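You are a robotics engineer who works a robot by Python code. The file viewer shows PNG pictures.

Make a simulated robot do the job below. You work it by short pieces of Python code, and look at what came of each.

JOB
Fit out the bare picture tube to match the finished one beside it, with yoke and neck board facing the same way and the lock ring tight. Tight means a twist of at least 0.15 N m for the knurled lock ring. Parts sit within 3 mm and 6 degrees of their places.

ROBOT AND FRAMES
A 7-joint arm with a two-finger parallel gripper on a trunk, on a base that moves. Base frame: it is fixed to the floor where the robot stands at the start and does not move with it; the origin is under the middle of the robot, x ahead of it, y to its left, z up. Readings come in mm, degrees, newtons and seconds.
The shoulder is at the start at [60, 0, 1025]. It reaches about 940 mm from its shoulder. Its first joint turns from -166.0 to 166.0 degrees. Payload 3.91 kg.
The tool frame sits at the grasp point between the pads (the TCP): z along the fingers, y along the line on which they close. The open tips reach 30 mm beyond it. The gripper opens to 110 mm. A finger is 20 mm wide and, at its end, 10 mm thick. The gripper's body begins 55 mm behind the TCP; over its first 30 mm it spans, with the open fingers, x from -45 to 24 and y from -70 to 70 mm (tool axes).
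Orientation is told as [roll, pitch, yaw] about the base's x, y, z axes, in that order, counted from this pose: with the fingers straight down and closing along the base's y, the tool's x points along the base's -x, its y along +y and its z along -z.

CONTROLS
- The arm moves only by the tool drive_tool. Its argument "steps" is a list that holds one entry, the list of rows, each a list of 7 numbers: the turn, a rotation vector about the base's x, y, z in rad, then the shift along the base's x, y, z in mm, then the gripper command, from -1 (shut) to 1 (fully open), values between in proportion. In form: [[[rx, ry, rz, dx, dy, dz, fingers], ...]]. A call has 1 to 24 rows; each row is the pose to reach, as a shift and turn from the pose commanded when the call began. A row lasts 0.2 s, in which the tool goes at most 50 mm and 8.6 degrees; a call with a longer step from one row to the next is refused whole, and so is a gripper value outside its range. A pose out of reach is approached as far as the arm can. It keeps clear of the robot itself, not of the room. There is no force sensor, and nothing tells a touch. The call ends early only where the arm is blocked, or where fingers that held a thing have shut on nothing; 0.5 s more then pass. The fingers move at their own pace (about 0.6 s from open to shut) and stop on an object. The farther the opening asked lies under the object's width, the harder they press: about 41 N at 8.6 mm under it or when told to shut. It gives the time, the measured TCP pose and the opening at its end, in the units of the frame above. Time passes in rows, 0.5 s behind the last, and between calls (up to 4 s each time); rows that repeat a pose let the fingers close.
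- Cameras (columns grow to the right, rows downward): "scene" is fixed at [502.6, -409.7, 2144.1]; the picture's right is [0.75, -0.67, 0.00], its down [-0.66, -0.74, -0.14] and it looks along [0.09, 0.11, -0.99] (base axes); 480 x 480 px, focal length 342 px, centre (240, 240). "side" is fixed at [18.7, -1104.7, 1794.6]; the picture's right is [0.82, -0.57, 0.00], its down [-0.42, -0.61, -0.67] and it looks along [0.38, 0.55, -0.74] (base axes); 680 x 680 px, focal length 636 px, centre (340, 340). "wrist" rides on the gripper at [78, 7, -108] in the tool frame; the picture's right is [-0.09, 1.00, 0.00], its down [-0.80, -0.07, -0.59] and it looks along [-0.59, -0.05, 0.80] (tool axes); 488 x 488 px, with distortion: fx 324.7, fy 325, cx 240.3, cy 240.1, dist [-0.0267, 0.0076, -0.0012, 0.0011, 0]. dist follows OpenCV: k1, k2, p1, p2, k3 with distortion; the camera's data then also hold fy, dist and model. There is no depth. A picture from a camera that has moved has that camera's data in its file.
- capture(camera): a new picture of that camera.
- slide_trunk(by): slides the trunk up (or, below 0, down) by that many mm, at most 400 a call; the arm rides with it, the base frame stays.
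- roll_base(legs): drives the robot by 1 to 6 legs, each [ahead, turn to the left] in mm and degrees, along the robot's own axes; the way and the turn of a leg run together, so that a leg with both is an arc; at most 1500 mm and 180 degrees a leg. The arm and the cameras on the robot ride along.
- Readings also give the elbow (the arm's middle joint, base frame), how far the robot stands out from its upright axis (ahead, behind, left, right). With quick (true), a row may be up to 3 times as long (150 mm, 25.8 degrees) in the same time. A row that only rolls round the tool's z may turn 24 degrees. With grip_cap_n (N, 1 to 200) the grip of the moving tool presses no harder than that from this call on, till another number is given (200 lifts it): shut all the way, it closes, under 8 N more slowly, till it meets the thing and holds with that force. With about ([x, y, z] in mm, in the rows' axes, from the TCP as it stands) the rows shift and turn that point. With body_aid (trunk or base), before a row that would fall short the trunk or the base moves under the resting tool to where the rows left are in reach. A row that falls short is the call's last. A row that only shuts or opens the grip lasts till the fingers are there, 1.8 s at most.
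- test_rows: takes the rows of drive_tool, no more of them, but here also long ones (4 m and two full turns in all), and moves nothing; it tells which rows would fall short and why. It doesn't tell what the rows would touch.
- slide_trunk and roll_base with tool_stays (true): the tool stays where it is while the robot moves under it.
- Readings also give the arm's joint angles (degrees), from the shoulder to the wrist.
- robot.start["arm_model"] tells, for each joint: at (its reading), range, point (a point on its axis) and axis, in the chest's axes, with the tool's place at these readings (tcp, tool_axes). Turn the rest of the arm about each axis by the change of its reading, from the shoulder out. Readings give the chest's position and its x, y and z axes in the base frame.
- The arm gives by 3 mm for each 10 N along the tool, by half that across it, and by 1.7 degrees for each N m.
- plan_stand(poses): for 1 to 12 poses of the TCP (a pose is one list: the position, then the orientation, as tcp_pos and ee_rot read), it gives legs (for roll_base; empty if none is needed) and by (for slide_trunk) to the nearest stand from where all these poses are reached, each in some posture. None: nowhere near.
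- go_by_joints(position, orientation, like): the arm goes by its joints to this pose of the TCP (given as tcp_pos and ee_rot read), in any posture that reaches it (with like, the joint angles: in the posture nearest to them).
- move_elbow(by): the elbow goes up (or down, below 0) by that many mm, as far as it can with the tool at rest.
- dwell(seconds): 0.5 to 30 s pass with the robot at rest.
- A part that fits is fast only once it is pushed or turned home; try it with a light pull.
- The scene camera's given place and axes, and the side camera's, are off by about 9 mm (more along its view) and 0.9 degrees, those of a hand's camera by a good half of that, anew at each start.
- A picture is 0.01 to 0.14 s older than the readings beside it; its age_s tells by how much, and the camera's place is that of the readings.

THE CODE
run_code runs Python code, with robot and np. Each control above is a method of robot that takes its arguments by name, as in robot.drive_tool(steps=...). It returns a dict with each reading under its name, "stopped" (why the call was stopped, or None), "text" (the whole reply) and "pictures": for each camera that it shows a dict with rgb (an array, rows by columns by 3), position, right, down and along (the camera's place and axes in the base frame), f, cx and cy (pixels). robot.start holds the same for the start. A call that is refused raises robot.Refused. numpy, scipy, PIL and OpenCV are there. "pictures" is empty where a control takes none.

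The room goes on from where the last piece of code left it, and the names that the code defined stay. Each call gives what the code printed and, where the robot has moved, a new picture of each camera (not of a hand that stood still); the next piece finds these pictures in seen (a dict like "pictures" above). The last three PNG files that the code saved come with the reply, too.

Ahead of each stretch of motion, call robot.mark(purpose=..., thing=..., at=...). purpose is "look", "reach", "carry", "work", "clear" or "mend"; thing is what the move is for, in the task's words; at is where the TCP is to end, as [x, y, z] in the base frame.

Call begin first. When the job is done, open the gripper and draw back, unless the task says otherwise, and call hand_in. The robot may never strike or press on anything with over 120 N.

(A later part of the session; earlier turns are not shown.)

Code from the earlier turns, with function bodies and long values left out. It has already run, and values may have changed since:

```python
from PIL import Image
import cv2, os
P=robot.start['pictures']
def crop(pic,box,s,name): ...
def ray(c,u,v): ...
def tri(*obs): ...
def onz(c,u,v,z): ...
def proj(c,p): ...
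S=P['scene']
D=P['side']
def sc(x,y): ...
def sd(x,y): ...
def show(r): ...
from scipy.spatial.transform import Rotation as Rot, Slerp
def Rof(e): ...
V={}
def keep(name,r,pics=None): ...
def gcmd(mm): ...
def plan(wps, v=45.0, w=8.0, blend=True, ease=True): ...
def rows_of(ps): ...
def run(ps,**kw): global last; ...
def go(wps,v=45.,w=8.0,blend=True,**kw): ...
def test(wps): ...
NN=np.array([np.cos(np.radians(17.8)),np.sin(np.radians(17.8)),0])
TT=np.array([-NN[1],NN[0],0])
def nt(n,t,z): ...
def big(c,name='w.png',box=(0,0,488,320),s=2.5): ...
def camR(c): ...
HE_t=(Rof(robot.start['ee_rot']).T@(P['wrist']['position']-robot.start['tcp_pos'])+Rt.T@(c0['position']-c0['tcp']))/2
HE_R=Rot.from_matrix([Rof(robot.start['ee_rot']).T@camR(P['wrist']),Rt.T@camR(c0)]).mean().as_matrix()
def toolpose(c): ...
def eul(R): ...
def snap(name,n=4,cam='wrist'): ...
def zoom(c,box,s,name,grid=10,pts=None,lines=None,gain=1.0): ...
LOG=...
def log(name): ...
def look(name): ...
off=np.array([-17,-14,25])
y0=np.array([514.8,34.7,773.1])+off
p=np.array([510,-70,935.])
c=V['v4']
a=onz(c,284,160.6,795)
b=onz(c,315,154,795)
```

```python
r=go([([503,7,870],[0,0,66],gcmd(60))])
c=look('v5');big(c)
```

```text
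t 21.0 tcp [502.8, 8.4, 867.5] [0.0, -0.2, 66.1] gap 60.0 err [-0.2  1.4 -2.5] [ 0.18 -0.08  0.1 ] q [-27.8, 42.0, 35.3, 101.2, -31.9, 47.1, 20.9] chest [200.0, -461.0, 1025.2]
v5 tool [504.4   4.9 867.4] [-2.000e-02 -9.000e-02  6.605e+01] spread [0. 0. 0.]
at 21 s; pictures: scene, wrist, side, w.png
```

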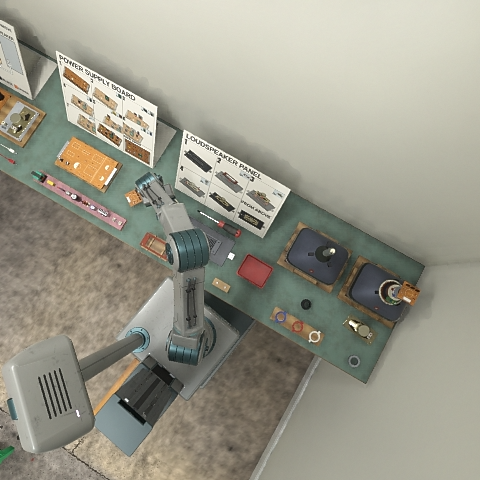

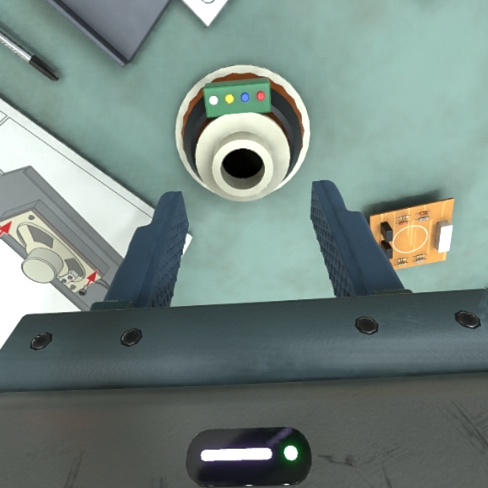

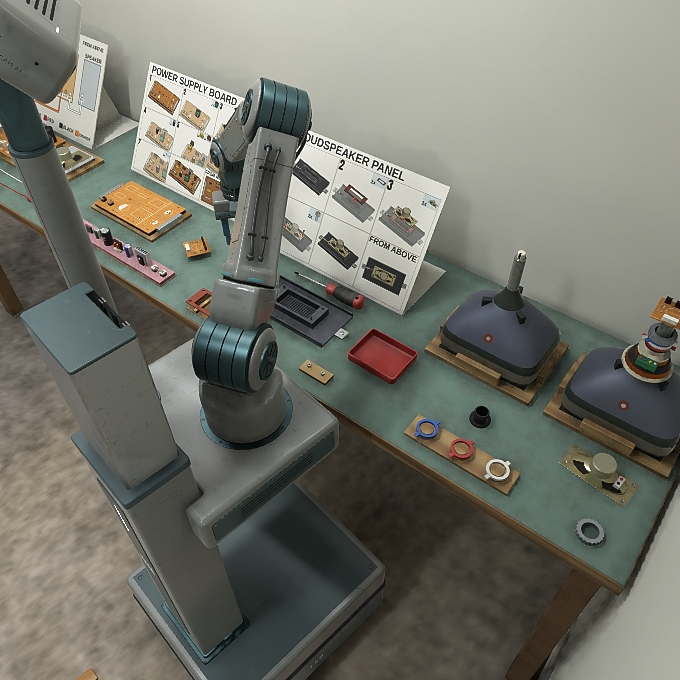

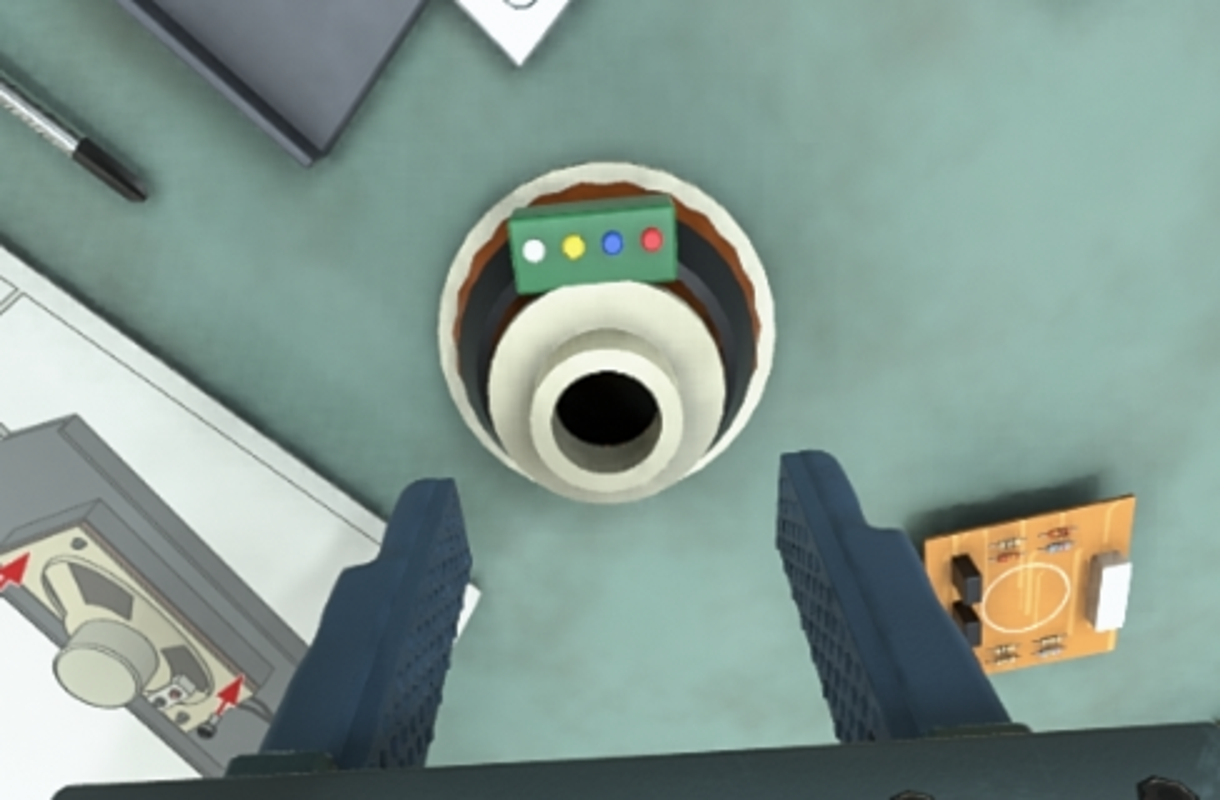

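```python
def panel(items,name,s=10,h=20,gain=1.3,cols=3):
    ims=[]
    for it in items:
        c,u,v=it[:3];u=int(round(u));v=int(round(v))
        H,W=c['rgb'].shape[:2]
        x0=min(max(u-h,0),W-2*h);y0=min(max(v-h,0),H-2*h)
        zoom(c,(x0,y0,x0+2*h,y0+2*h),s,'/tmp/t.bmp',grid=5 if s>=8 else 10,gain=gain,pts=[it[1:3]] if len(it)>3 else None)
        im=np.array(Image.open('/tmp/t.bmp'))
        if len(it)>3: cv2.putText(im,str(it[3]),(40,im.shape[0]-8),0,.55,(255,80,255),2)
        im[:2]=255;im[:,:2]=255;ims.append(im)
    while len(ims)%cols: ims.append(ims[0]*0)
    Image.fromarray(np.vstack([np.hstack(ims[i:i+cols]) for i in range(0,len(ims),cols)])).save(name)
panel([(V['v1'],128,212),(V['v1'],372,195),(V['v5'],180,208),(V['v5'],320,198)],'a.png',s=9,h=28,cols=2,gain=1.6)
zoom(V['v5'],(170,58,316,206),7,'b.png')
zoom(V['v5'],(360,188,465,278),10,'c.png')
```

```text
at 21 s; pictures: a.png, b.png, c.png
```

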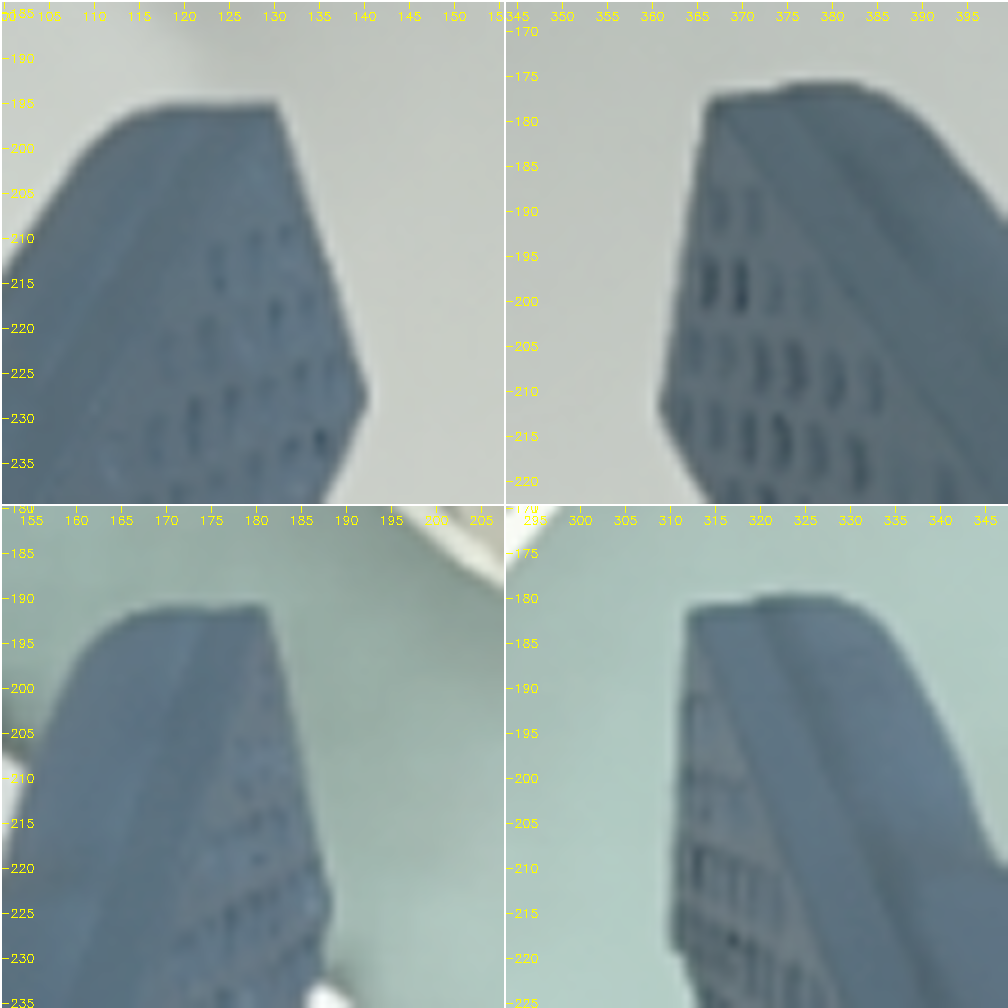

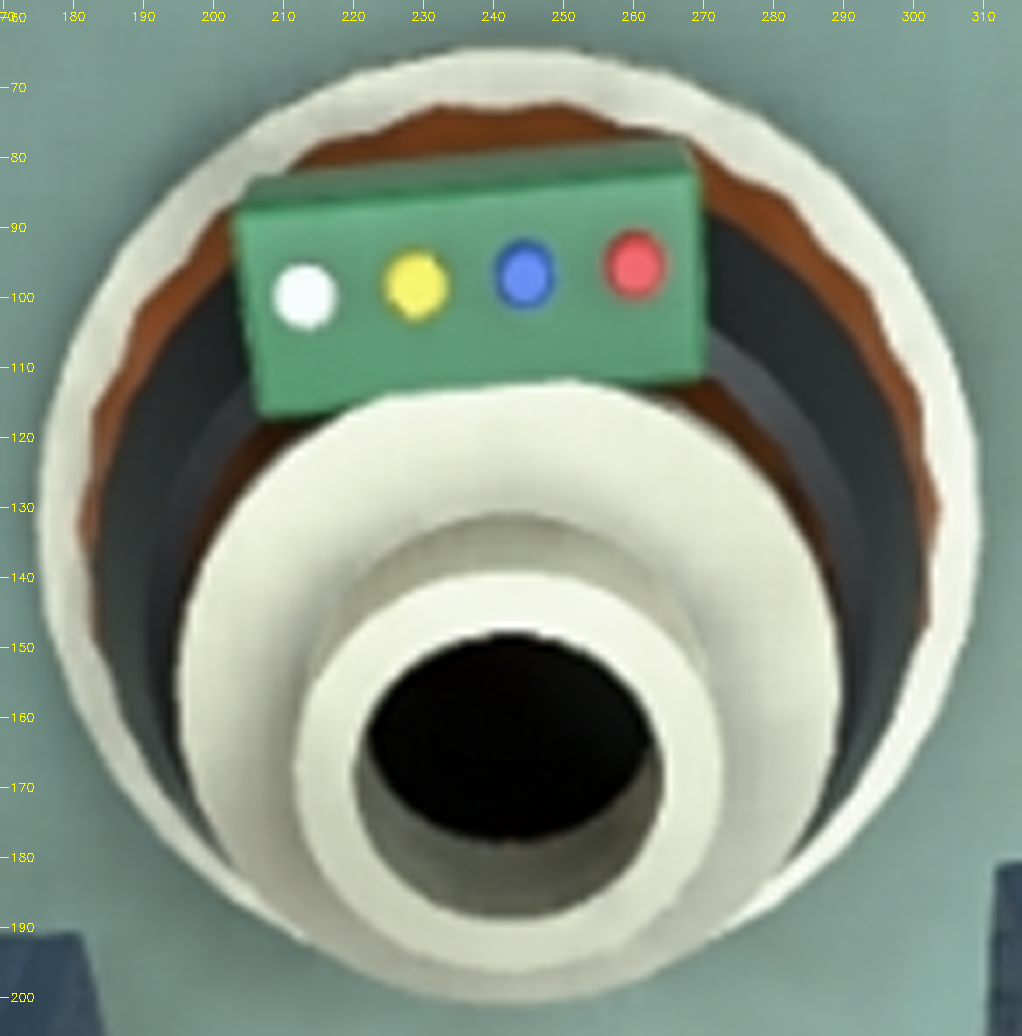

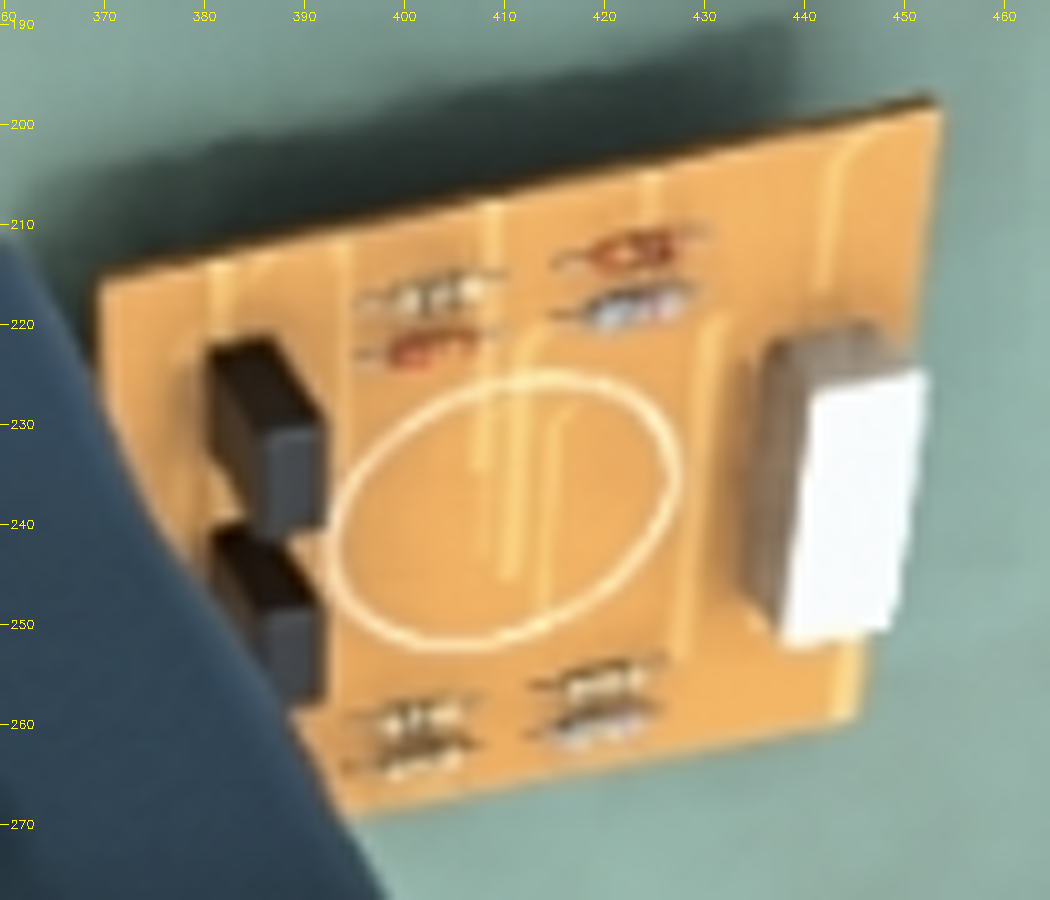

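```python
V['S']=dict(S);V['D']=dict(D)
def b25(x,y): return ((x+.5)/2.5-.5,(y+.5)/2.5-.5)
def s6(x,y): return (260+(x+.5)/6-.5,210+(y+.5)/6-.5)
def d35(x,y): return (400+(x+.5)/3.5-.5,230+(y+.5)/3.5-.5)
L={}
L['cr1_br']={'v1':b25(913,217),'v2':b25(330,237),'v3':b25(346,411),'S':s6(555,248),'D':d35(590,402)}
L['cr2_bl']={'v1':b25(848,230),'v2':b25(263,200),'v3':b25(290,416),'S':s6(596,274),'D':d35(643,428)}
L['cr1_fl']={'v2':b25(993,154),'S':s6(103,315),'D':d35(88,413)}
L['sign_br']={'v2':b25(1013,343),'v3':b25(1044,42),'S':(264.5,237.5),'D':(402.5,314.5)}
L['an1']={'v2':b25(781,139),'v3':b25(506,5),'S':s6(309,366),'D':d35(309,380)}
L['an2']={'v1':b25(514,35),'S':s6(698,588),'D':d35(782,614)}
L['sign_bl']={'v4':b25(660,620),'v5':b25(481,592),'S':(175,187),'D':(264.5,243.5)}
L['tab']={'v4':b25(681,275),'v5':b25(520,66)}
L['pan']={'v4':b25(546,358),'v5':b25(310,166),'D':(276,273)}
L['sdtip']={'v4':b25(431,385),'v5':b25(144,197)}
L['b_c1']={'v4':b25(1152,497),'v5':b25(1135,497),'D':(187.5,256.5),'S':(130,206.5)}
L['lock']={'v0':(198,277),'S':s6(565,908),'D':d35(666,1052)}
L['white']={'v0':(276.5,267),'S':s6(327,761),'D':d35(342,839)}
L['blue']={'v0':(345.5,254),'S':s6(125,641),'D':d35(97,694)}
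it=[(V[v],*uv,k+' '+v) for k,o in L.items() for v,uv in o.items()]
print(len(it))
for i,n in enumerate('abc'): panel(it[i*16:(i+1)*16+(5 if i==2 else 0)],n+'.png',s=10,h=14,cols=4)
```

```text
48
at 21 s; pictures: a.png, b.png, c.png
```

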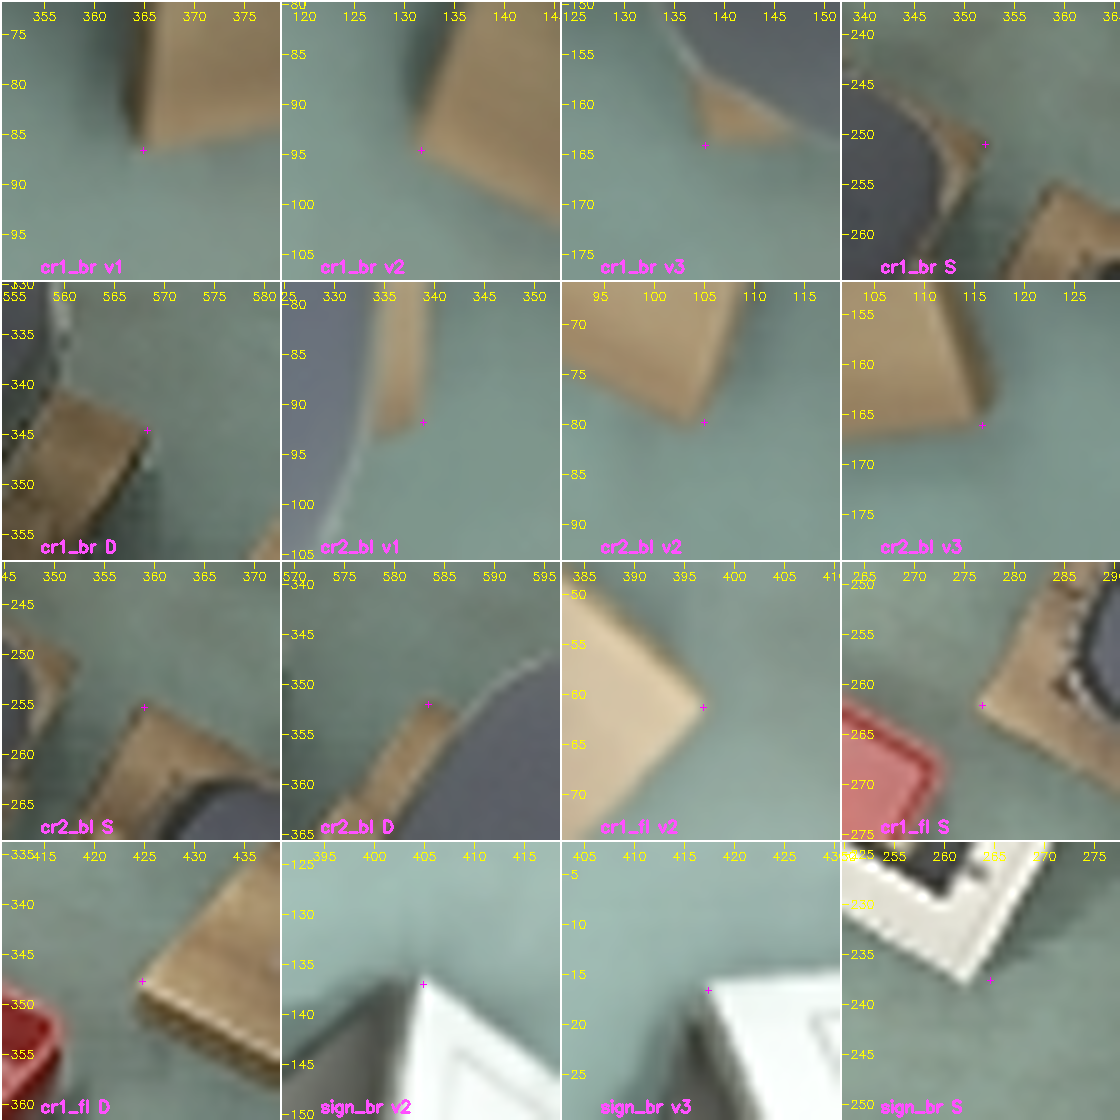

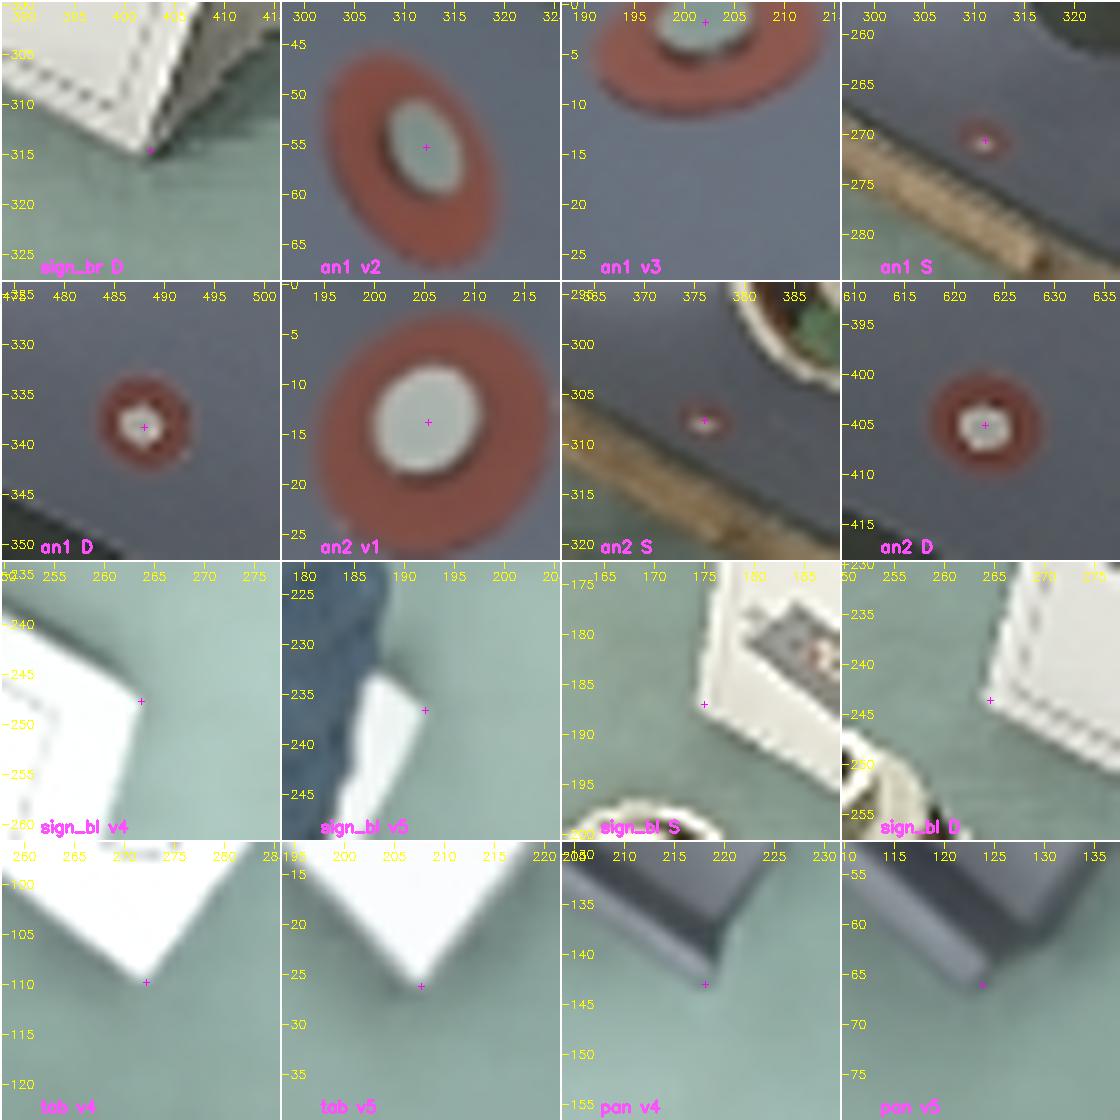

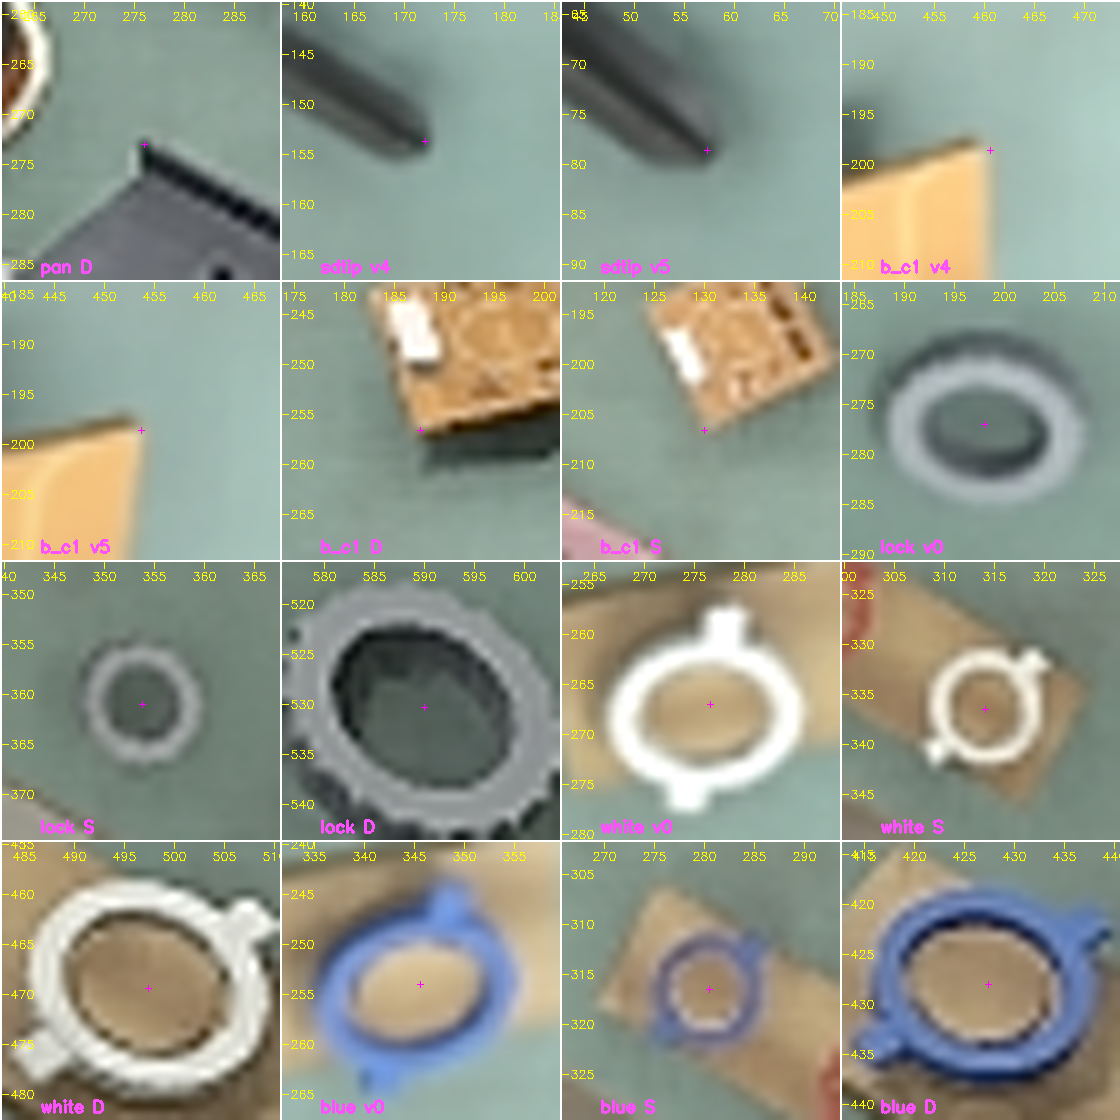

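```python
from scipy.optimize import least_squares
def zz(box,s): return lambda x,y:((x+.5)/s-.5+box[0],(y+.5)/s-.5+box[1])
L['cr1_br'].update(v1=(365,86.8),v2=(131.5,94.7))
L['cr2_bl']={'v1':(338.3,92.8),'v2':(104,80.6),'v3':(115.3,166),'S':(358.9,254.8)}
L['cr1_fl'].update(v2=(397.2,61.3),S=(276.2,262),D=(424.5,348))
L['sign_br']={'v2':(404.8,136.2),'v3':(417.3,16),'S':(262,238),'D':(402,314.8)}
L['an1']={'v2':(312,55.2),'v3':(201.9,1.5),'S':(311,270.8),'D':(487.6,338)}
L['an2']={'v1':(205.1,13.4),'S':(375.9,307.9),'D':(622.9,405.2)}
L['sign_bl']={'v4':(263.9,247.2),'v5':(192.1,236.3),'S':(174.3,187.3),'D':(264,243.7)}
L['b_c1'].update(v4=(459.9,198.3),v5=(453.8,198.3),D=(187.5,256.8))
L['lock'].update(v0=(198,277.5),D=(589.8,530.1));L['white'].update(v0=(276,267.7),S=(314,336.2),D=(497.2,469));L['blue'].update(v0=(345.2,254.8),S=(280.4,316.6),D=(427.2,427))
del L['sdtip']
f3=zz((135,45),7);f2=zz((220,75),8)
for k,a,b in [('wR1',(104,183),(230,190)),('wR2',(78,281),(130,240)),('wR3',(233,356),(210,385)),('wR4',(260,258),(306,338)),('wL1',(872,103),(857,568)),('wL2',(930,196),(838,655)),('wL3',(793,301),(688,651)),('wL4',(735,211),(703,565))]:
    L[k]={'v3':f3(*a),'v2':f2(*b)}
L['wB1']={'v3':f3(627,854),'v2':f2(187,916)}
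g3=zz((165,135),15);g2=zz((250,220),14)
L['key1']={'v3':g3(312,492),'v2':g2(470,596)};L['key2']={'v3':g3(433,487),'v2':g2(528,614)}
L['ntop']={'v3':g3(403,585),'v2':g2(457,633),'S':s6(435,245),'D':d35(425,82)}
f4=zz((240,118),9);f5=zz((170,58),7)
for k,a,b in [('y_w',(399,387),(305,297)),('y_y',(491,369),(415,287)),('y_b',(583,348),(525,277)),('y_r',(675,329),(636,267)),('y_g1',(330,327),(236,210)),('y_g2',(722,243),(698,170)),('y_g3',(357,480),(258,417)),('y_g4',(733,402),(703,377))]:
    L[k]={'v4':f4(*a),'v5':f5(*b)}
f1=zz((165,75),8);g1=zz((165,180),8);fd=zz((610,285),11)
for k,a,b in [('m_w',(301,502),(495,860)),('m_y',(385,485),(444,841)),('m_b',(470,466),(392,818)),('m_r',(557,448),(340,795))]:
    L[k]={'v1':f1(*a),'D':fd(*b)}
L['m_fl']={'v1':g1(831,463),'D':fd(444,345),'S':s6(822,523)}
L['m_bl']={'v1':g1(920,764),'D':fd(578,130),'S':s6(869,426)}
L['m_fr']={'v1':g1(82,567),'S':s6(917,574)}
L['m_br']={'v1':g1(320,834),'S':s6(965,478)}
FING=[(109.9,-1,1,(130.2,194.7)),(109.9,-1,-1,(140.5,227.8)),(109.9,1,1,(366,177.3)),(109.9,1,-1,(360.5,211.8)),(60,-1,1,(181.1,190.6)),(60,-1,-1,(188.4,224.5)),(60,1,1,(311.8,181)),(60,1,-1,(309.8,215.8))]
def rv(v): return Rot.from_rotvec(np.radians(v)).as_matrix()
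def mkcam(c,p,R):
    d={k:c[k] for k in ('rgb','f','cx','cy','fy','dist') if k in c};d.update(position=p,right=R[:,0],down=R[:,1],along=R[:,2]);return d
def nominal():
    global HE_t,HE_R
    ts=[LOG[v]['R'].T@(V[v]['position']-LOG[v]['p']) for v in LOG]+[Rof(robot.start['ee_rot']).T@(P['wrist']['position']-robot.start['tcp_pos']),[78,7,-108]]
    HE_t=np.mean(ts,0);HE_R=Rot.from_matrix([LOG[v]['R'].T@camR(V[v]) for v in LOG]).mean().as_matrix();return np.array(ts)
def prior(v):
    p,R=toolpose(V[v]);l=LOG[v]
    w=np.array([.4,.4,.2]) if not l.get('contact') else np.array([.5,.5,1e-6])
    return w@np.array([p,l['p'],l['cmd_p']]),Rot.from_matrix([R,l['R'],l['cmd_R']]).mean(w).as_matrix()
C={};TP={};X={}
def BA(verbose=True):
    global HEt,HER
    nominal()
    vs=[v for v in LOG if any(v in o for o in L.values())];ks=list(L);pr={v:prior(v) for v in vs}
    X0=np.array([X[k] if k in X else tri(*[(V[v],*uv) for v,uv in L[k].items()])[0] for k in ks])
    obs={v:([i for i,k in enumerate(ks) if v in L[k]],np.array([L[k][v] for k in ks if v in L[k]])) for v in vs+['S','D']}
    n0=21+6*len(vs)
    def unpack(x):
        ht=HE_t+x[:3];hR=rv(x[3:6])@HE_R;cs={};tp={}
        for j,v in enumerate('SD'): cs[v]=mkcam(V[v],V[v]['position']+x[6+6*j:9+6*j],rv(x[9+6*j:12+6*j])@camR(V[v]))
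        for j,v in enumerate(vs):
            d=x[21+6*j:27+6*j];p=pr[v][0]+d[:3];R=rv(d[3:])@pr[v][1];tp[v]=(p,R);cs[v]=mkcam(V[v],p+R@ht,R@hR)
        return ht,hR,cs,tp,X0+x[n0:].reshape(-1,3)
    def res(x):
        ht,hR,cs,tp,Xs=unpack(x)
        r=[x[:3]/3.5,x[3:6]/.4,x[6:9]/9,x[9:12]/.7,x[12:15]/9,x[15:18]/.7,[x[18]/2,x[19]/1.,x[20]/.3]]
        r.append((x[21:n0].reshape(-1,6)/[.6,.6,.6,.08,.08,.08]).ravel())
        for v,(ii,uv) in obs.items(): r.append(((proj(cs[v],Xs[ii])-uv)/.35).ravel())
        ct=mkcam(V['v1'],ht,hR)
        r.append(((proj(ct,[[sx*(9+x[18]),sy*(g/2+x[20]),30+x[19]] for g,sy,sx,uv in FING])-[f[3] for f in FING])/.35).ravel())
        return np.concatenate(r)
    s=least_squares(res,np.zeros(n0+X0.size),loss='soft_l1',f_scale=2.)
    HEt,HER,cs,tp,Xs=unpack(s.x);C.update(cs);TP.update(tp);X.update(zip(ks,Xs))
    sd_=np.sqrt(np.diag(np.linalg.inv(s.jac.T@s.jac)))
    print('cost',s.cost,len(s.fun)-len(s.x),'HE d',s.x[:6].round(2),'sd',sd_[:6].round(2),'HEt',HEt.round(2),'fing',s.x[18:21].round(2),'fres',s.fun[-16:].round(1))
    if verbose:
        print('S',s.x[6:12].round(2),'D',s.x[12:18].round(2))
        for j,v in enumerate(vs): print(v,s.x[21+6*j:27+6*j].round(2),'vs cmd',(tp[v][0]-LOG[v]['cmd_p']).round(1))
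        for i,k in enumerate(ks): print(k,Xs[i].round(1),sd_[n0+3*i:n0+3*i+3].round(1),{v:round(float(np.linalg.norm(proj(cs[v],Xs[i])[0]-uv)),1) for v,uv in L[k].items()})
np.set_printoptions(suppress=True,linewidth=200)
print(nominal().round(1),HE_t)
BA()
```

```text
[[  74.9    7.  -107.6]
 [  75.8    8.  -104.8]
 [  75.9    6.8 -107.1]
 [  76.1    7.7 -108.8]
 [  77.1    4.6 -108.2]
 [  77.8    4.4 -108.1]
 [  76.1    7.3 -108.5]
 [  78.     7.  -108. ]] [  76.46293809    6.58992453 -107.63257159]
cost 26.760292087914593 103 HE d [ 2.68 -3.11  0.16  0.1   0.14 -0.25] sd [0.44 0.31 0.99 0.1  0.11 0.07] HEt [  79.14    3.48 -107.47] fing [ 0.51 -0.27  0.55] fres [-0.6  0.4 -0.  -0.3  0.1 -1.1  0.1  1.1  0.7  0.7  0.3 -0.6 -0.7 -0.1  0.1 -0.2]
S [ 2.95 -4.19 -0.79 -1.16  0.31 -0.33] D [-0.87 -3.15 -0.31  0.35  0.29 -0.02]
v0 [ 0.07 -0.02  0.13  0.01 -0.02 -0.01] vs cmd [0.7 0.3 0.1]
v1 [-0.09 -0.04  0.24  0.02  0.07  0.04] vs cmd [-0.4 -1.   0.7]
v2 [-0.14 -0.24 -0.02 -0.01 -0.06 -0.05] vs cmd [ 0.6 -0.3 -1.8]
v3 [ 0.11  0.46 -0.27  0.04 -0.01  0.01] vs cmd [-0.3 -0.4 -0.5]
v4 [ 0.09 -0.25  0.01  0.   -0.   -0.02] vs cmd [ 1.3 -0.6 -0.2]
v5 [-0.05  0.14 -0.09 -0.01 -0.01  0.01] vs cmd [ 0.3  0.3 -2. ]
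cr1_br [ 937.  -629.8  771.9] [1.1 0.8 1.6] {'v1': 0.1, 'v2': 0.3, 'v3': 0.4, 'S': 0.2, 'D': 0.2}
cr2_bl [ 947.7 -660.4  771.1] [1.2 0.8 1.7] {'v1': 0.5, 'v2': 0.3, 'v3': 0.1, 'S': 0.2}
cr1_fl [ 677.7 -459.3  770.2] [0.8 0.9 1.7] {'v2': 0.1, 'S': 0.4, 'D': 0.1}
sign_br [ 703.6 -349.5  765.3] [0.8 1.  1.7] {'v2': 0.1, 'v3': 0.1, 'S': 0.4, 'D': 0.2}
an1 [ 741.6 -566.8  857.7] [0.6 0.5 1.3] {'v2': 0.1, 'v3': 0.1, 'S': 0.3, 'D': 0.3}
an2 [ 826.7 -828.3  857.5] [1.2 0.6 2.1] {'v1': 0.1, 'S': 0.2, 'D': 0.1}
sign_bl [574.2  49.9 766.5] [1.1 1.4 2.4] {'v4': 0.3, 'v5': 0.1, 'S': 0.3, 'D': 0.2}
tab [489.  -63.1 765.3] [0.6 0.6 2.2] {'v4': 0.1, 'v5': 0.1}
pan [539.5 -69.9 773.1] [0.7 0.6 1.7] {'v4': 0.4, 'v5': 0.2, 'D': 0.2}
b_c1 [389.9 106.  775.2] [0.8 1.5 1.9] {'v4': 0.1, 'v5': 0.1, 'D': 0.2, 'S': 0.3}
lock [ 641.9 -941.6  769.9] [1.6 0.8 2.5] {'v0': 0.1, 'S': 0.2, 'D': 0.0}
white [ 590.9 -768.1  780.2] [1.4 0.9 2.3] {'v0': 0.1, 'S': 0.1, 'D': 0.1}
blue [ 545.  -625.3  781.1] [1.3 1.  2.3] {'v0': 0.2, 'S': 0.1, 'D': 0.2}
wR1 [ 791.7 -594.1  908.5] [0.7 0.5 1.3] {'v3': 0.0, 'v2': 0.0}
wR2 [ 802.5 -596.3  908.2] [0.7 0.5 1.3] {'v3': 0.2, 'v2': 0.2}
wR3 [ 806.6 -578.7  907.9] [0.7 0.5 1.3] {'v3': 0.1, 'v2': 0.1}
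wR4 [ 795.6 -576.7  908.4] [0.7 0.5 1.3] {'v3': 0.1, 'v2': 0.1}
wL1 [ 765.9 -514.8  908. ] [0.6 0.6 1.4] {'v3': 0.1, 'v2': 0.2}
wL2 [ 773.  -506.4  909. ] [0.6 0.6 1.4] {'v3': 0.1, 'v2': 0.1}
wL3 [ 786.3 -518.3  909.3] [0.7 0.6 1.4] {'v3': 0.4, 'v2': 0.4}
wL4 [ 779.1 -526.6  908.5] [0.6 0.6 1.4] {'v3': 0.2, 'v2': 0.3}
wB1 [ 855.4 -523.3  907.9] [0.8 0.6 1.4] {'v3': 0.1, 'v2': 0.1}
key1 [ 805.5 -547.9 1032.6] [0.6 0.5 1.1] {'v3': 0.1, 'v2': 0.1}
key2 [ 804.7 -544.1 1031.9] [0.6 0.5 1.1] {'v3': 0.1, 'v2': 0.1}
ntop [ 808.4 -544.6 1031.5] [0.6 0.5 1.1] {'v3': 0.2, 'v2': 0.1, 'S': 0.3, 'D': 1.0}
y_w [499.8 -35.  801. ] [0.6 0.8 2.2] {'v4': 0.1, 'v5': 0.1}
y_y [492.4 -31.8 801.3] [0.6 0.8 2.2] {'v4': 0.0, 'v5': 0.0}
y_b [485.2 -28.4 800.8] [0.5 0.8 2.3] {'v4': 0.1, 'v5': 0.1}
y_r [477.9 -25.2 800.7] [0.5 0.9 2.3] {'v4': 0.0, 'v5': 0.0}
y_g1 [501.8 -41.9 797.7] [0.6 0.7 2.2] {'v4': 0.3, 'v5': 0.2}
y_g2 [471.1 -28.3 797.9] [0.5 0.8 2.3] {'v4': 0.2, 'v5': 0.1}
y_g3 [507.7 -29.1 799.4] [0.6 0.8 2.3] {'v4': 0.1, 'v5': 0.1}
y_g4 [477.1 -15.5 799. ] [0.5 1.  2.5] {'v4': 0.1, 'v5': 0.0}
m_w [ 863.4 -828.5  951.7] [2.2 0.6 2.5] {'v1': 0.1, 'D': 0.3}
m_y [ 861.8 -821.   950.7] [2.4 0.6 2.6] {'v1': 0.0, 'D': 0.0}
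m_b [ 858.4 -813.5  951.5] [2.6 0.6 2.9] {'v1': 0.0, 'D': 0.0}
m_r [ 855.  -806.   952.3] [2.9 0.7 3.2] {'v1': 0.1, 'D': 0.1}
m_fl [ 856.3 -788.3 1037.8] [1.5 0.6 1.4] {'v1': 0.1, 'D': 0.2, 'S': 0.4}
m_bl [ 912.6 -770.1 1037.4] [1.5 0.7 1.3] {'v1': 0.1, 'D': 0.3, 'S': 0.2}
m_fr [ 875.6 -843.5 1037. ] [1.9 0.6 1.4] {'v1': 0.0, 'S': 0.2}
m_br [ 931.  -825.1 1037.1] [1.8 0.6 1.3] {'v1': 0.0, 'S': 0.2}
at 21 s; pictures: none, as the robot has not moved
```

```python
from scipy.ndimage import map_coordinates, gaussian_filter1d
def circ(cen,r,a0=0,a1=360,n=72,R=None):
    a=np.radians(np.linspace(a0,a1,n));q=np.stack([r*np.cos(a),r*np.sin(a),0*a],1)
    return np.array(cen,float)+(q if R is None else q@R.T)
def rays(c,uv):
    uv=np.array(uv,float).reshape(-1,2)
    if 'dist' in c:
        K=np.array([[c['f'],0,c['cx']],[0,c['fy'],c['cy']],[0,0,1]]);xy=cv2.undistortPoints(uv[:,None],K,np.array(c['dist']))[:,0]
    else: xy=(uv-[c['cx'],c['cy']])/c['f']
    return c['along']+xy[:,:1]*c['right']+xy[:,1:]*c['down']
def onzs(c,uv,z):
    d=rays(c,uv);return c['position']+d*((z-c['position'][2])/d[:,2:3])
def edges(c,P3,w=2.5,thr=4,sign=0):
    uv=proj(c,P3);t=np.gradient(uv,axis=0);t/=np.linalg.norm(t,axis=1,keepdims=True);nr=np.stack([t[:,1],-t[:,0]],1)
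    s=np.arange(-w-1,w+1.01,.125);pts=uv[:,None]+s[None,:,None]*nr[:,None]
    im=c['rgb'].astype(float)
    pr=np.stack([np.mean([map_coordinates(im[...,k],[pts[...,1]+o*t[:,1:2],pts[...,0]+o*t[:,0:1]],order=1,mode='nearest') for o in(-.8,0,.8)],0) for k in range(3)],-1)
    gg=gaussian_filter1d(pr,4,axis=1,order=1)*8;g=np.linalg.norm(gg,axis=-1)
    if sign: g=g*(gg.sum(-1)*sign>0)
    g[:,np.abs(s)>w]=0;j=g.argmax(1);ok=(g.max(1)>thr)&(np.abs(s[j])<w-.1)
    return (uv+s[j][:,None]*nr)[ok]
def fitcircs(spec,xy,name=None,it=3,w=2.5,fix={},show=None,quiet=False):
    # spec: {name:(z,r,{view:[(a0,a1),..]})}, coaxial, upright; fix: {name:'z'|'r'|'zr'}
    ks=list(spec);x=np.r_[xy,np.ravel([spec[k][:2] for k in ks])].astype(float);x0=x.copy()
    for i in range(it):
        E=[]
        for j,k in enumerate(ks):
            for v,rs in spec[k][2].items():
                for a0,a1 in rs:
                    e=edges(C[v],circ([x[0],x[1],x[2+2*j]],x[3+2*j],a0,a1,max(5,int((a1-a0)/5))),w=w if i==0 else min(w,1.6))
                    if len(e): E.append((j,v,e,rays(C[v],e)))
        def res(x):
            r=[]
            for j,v,e,d in E:
                o=C[v]['position'];s=(x[2+2*j]-o[2])/d[:,2];q=o[:2]+d[:,:2]*s[:,None]
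                r.append((np.linalg.norm(q-x[:2],axis=1)-x[3+2*j])*C[v]['f']/s)
            for j,k in enumerate(ks):
                r.append([(x[2+2*j]-x0[2+2*j])*(100 if 'z' in fix.get(k,'') else .01),(x[3+2*j]-x0[3+2*j])*(100 if 'r' in fix.get(k,'') else .01)])
            return np.concatenate(r)
        s=least_squares(res,x,loss='soft_l1',f_scale=.3);x=s.x
    out={k:(round(x[2+2*j],2),round(x[3+2*j],2)) for j,k in enumerate(ks)}
    if not quiet: print('axis',x[:2].round(2),{k:tuple(map(float,o)) for k,o in out.items()},'med res',np.median(np.abs(s.fun)).round(2),'n',len(s.fun))
    for v,nm in (show or {}).items():
        Ls=[proj(C[v],circ([x[0],x[1],x[2+2*j]],x[3+2*j],a0,a1)) for j,k in enumerate(ks) for a0,a1 in spec[k][2].get(v,[])]
        auto(C[v],Ls,nm)
    return x[:2],out
def auto(c,Ls,nm,m=14,gain=1.3,pts=None,size=900):
    al=np.vstack(Ls);H=c['rgb'].shape[0];lo=np.clip(al.min(0)-m,0,H).astype(int);hi=np.clip(al.max(0)+m,0,H).astype(int)
    zoom(c,(lo[0],lo[1],hi[0],hi[1]),max(2,int(size/max(hi-lo))),nm,lines=Ls,gain=gain,pts=pts)
print(tri((C['v4'],306.3,201.5),(C['v5'],242.4,168.4)))
al=[(0,360)]
yxy,yo=fitcircs({'hole':(811,11.3,{'v4':al,'v5':al}),'collar':(811,15.7,{'v4':[(190,300)],'v5':al}),'cbase':(799,15.7,{'v4':[(200,300)],'v5':[(200,290)]}),'disc':(799,25.5,{'v4':[(30,140)],'v5':[(-40,15),(40,90),(120,170)]}),'rim':(762,42,{'v4':[(-20,25),(140,180)],'v5':[(-30,25),(110,160)]})},[503,2],w=3,show={'v4':'a.png','v5':'b.png'})
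nxy,no=fitcircs({'cone':(905,32,{'v3':[(40,330)],'v2':[(140,320)]}),'nbase':(941,11,{'v3':[(130,270)],'v2':[(180,300)]}),'sh':(1019.5,10.8,{'v3':[(130,280)],'v2':[(170,310)]}),'sh2':(1021,9.4,{'v3':[(90,290)]}),'top':(1030.5,7.3,{'v3':[(-60,90)],'v2':[(0,120)]})},[808.4,-544.6],w=3,fix={'sh2':'z'},show={'v3':'c.png'})
```

```text
(array([502. ,  -0. , 813.5]), [0.1, 0.1])
axis [502.53   0.91] {'hole': (812.18, 11.8), 'collar': (811.9, 16.5), 'cbase': (799.67, 16.61), 'disc': (799.35, 26.93), 'rim': (770.78, 38.59)} med res 0.14 n 376
axis [ 807.94 -544.96] {'cone': (909.16, 30.89), 'nbase': (944.53, 11.51), 'sh': (1019.59, 11.25), 'sh2': (1021.0, 9.7), 'top': (1031.74, 6.97)} med res 0.1 n 291
at 21 s; pictures: a.png, b.png, c.png
```

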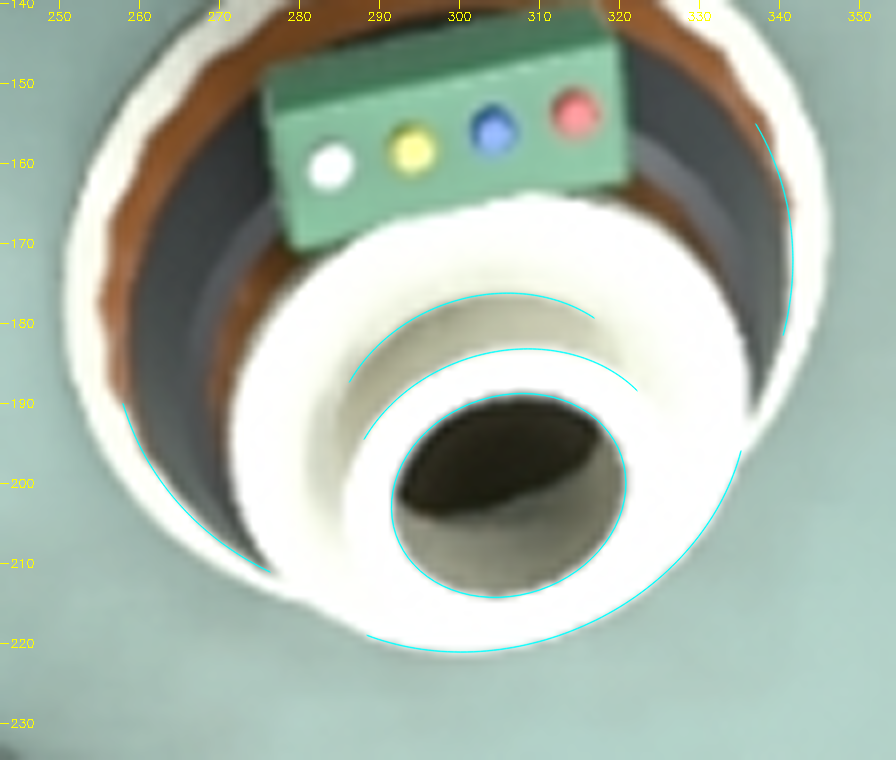

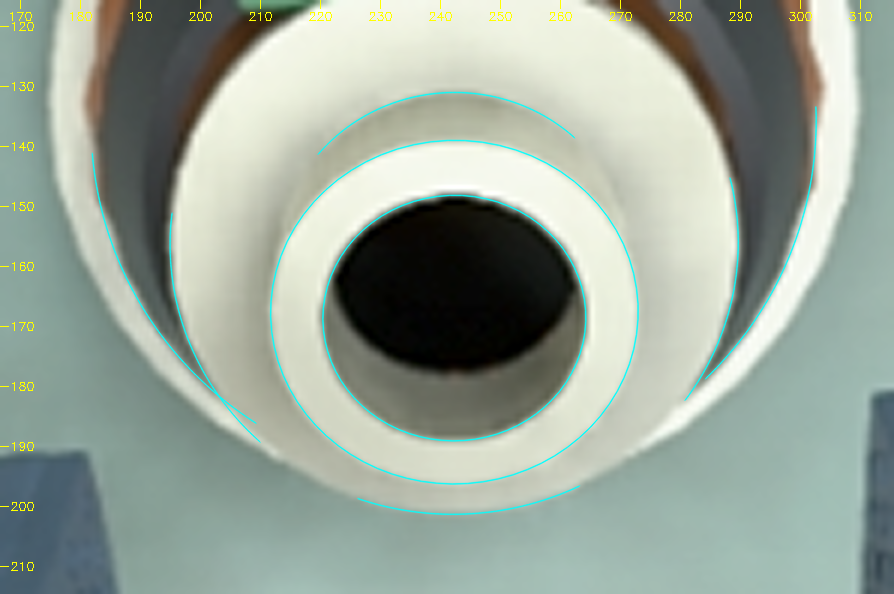

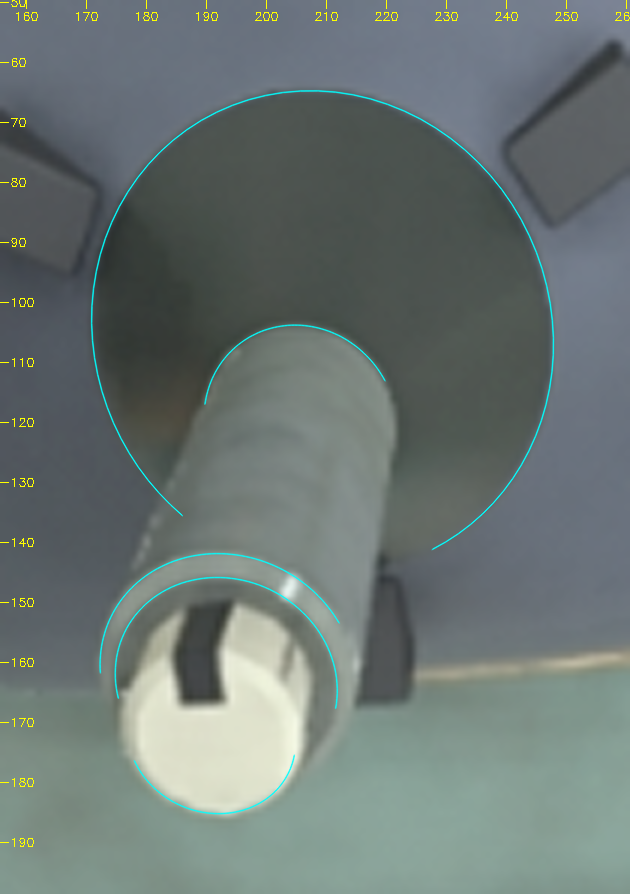

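```python
mxy=np.array([893.9,-806.75]);c=C['v1']
def zat(c,uv,xy,r,far=False):
    d=rays(c,uv)[0];o=c['position'];a=d[:2]@d[:2];b=2*d[:2]@(o[:2]-xy);cc=((o[:2]-xy)**2).sum()-r*r
    s=(-b+(1 if far else -1)*np.sqrt(b*b-4*a*cc))/2/a;q=o+s*d;return round(q[2],1),round(np.degrees(np.arctan2(*(q[:2]-xy)[::-1]))%360,1)
def rsil(c,uv,xy):
    d=rays(c,uv)[0];o=c['position'];s=-d[:2]@(o[:2]-xy)/(d[:2]@d[:2]);q=o+s*d;return round(np.linalg.norm(q[:2]-xy),1),round(q[2],1)
for n,uv in [('neckL',g1(406,350)),('neckR',g1(655,350)),('lockL',g1(282,200)),('lockR',g1(772,200)),('lockinL',g1(364,245)),('lockinR',g1(692,240)),('ringL',f1(303,880)),('ringR',f1(742,880)),('discL',f1(247,690)),('discR',f1(788,670))]: print(n,rsil(c,uv,mxy))
for n,uv,r in [('flange bot',f1(520,665),21.5),('red bot',f1(520,697),21.5),('white bot',f1(525,745),21.5),('blue bot',f1(525,794),21.5),('lock bot',f1(525,834),21.5),('lock in top',g1(527,150),15.3),('socket bot',g1(535,430),13),('collar base',f1(520,590),16.5)]: print(n,zat(c,uv,mxy,r))
Ls=[proj(c,circ([*mxy,z],r,100,280)) for z,r in [(962,21.5),(965,21.5),(970,21.5),(975,21.5),(980,21.5),(992,21.5),(992,15.3),(949.5,27)]]
auto(c,Ls,'a.png',size=1000)
zoom(C['D'],(405,395,525,495),9,'b.png',gain=1.7)
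```

```text
neckL (np.float64(11.2), np.float64(1004.9))
neckR (np.float64(11.3), np.float64(1005.6))
lockL (np.float64(22.8), np.float64(989.4))
lockR (np.float64(23.0), np.float64(990.8))
lockinL (np.float64(15.1), np.float64(993.7))
lockinR (np.float64(15.3), np.float64(994.0))
ringL (np.float64(21.2), np.float64(970.4))
ringR (np.float64(21.4), np.float64(971.7))
discL (np.float64(27.3), np.float64(947.4))
discR (np.float64(27.6), np.float64(946.2))
flange bot (np.float64(961.5), np.float64(184.1))
red bot (np.float64(965.4), np.float64(184.3))
white bot (np.float64(971.2), np.float64(183.4))
blue bot (np.float64(976.9), np.float64(183.7))
lock bot (np.float64(981.4), np.float64(183.9))
lock in top (np.float64(993.8), np.float64(184.2))
socket bot (np.float64(1020.9), np.float64(183.9))
collar base (np.float64(947.2), np.float64(183.1))
at 21 s; pictures: a.png, b.png
```

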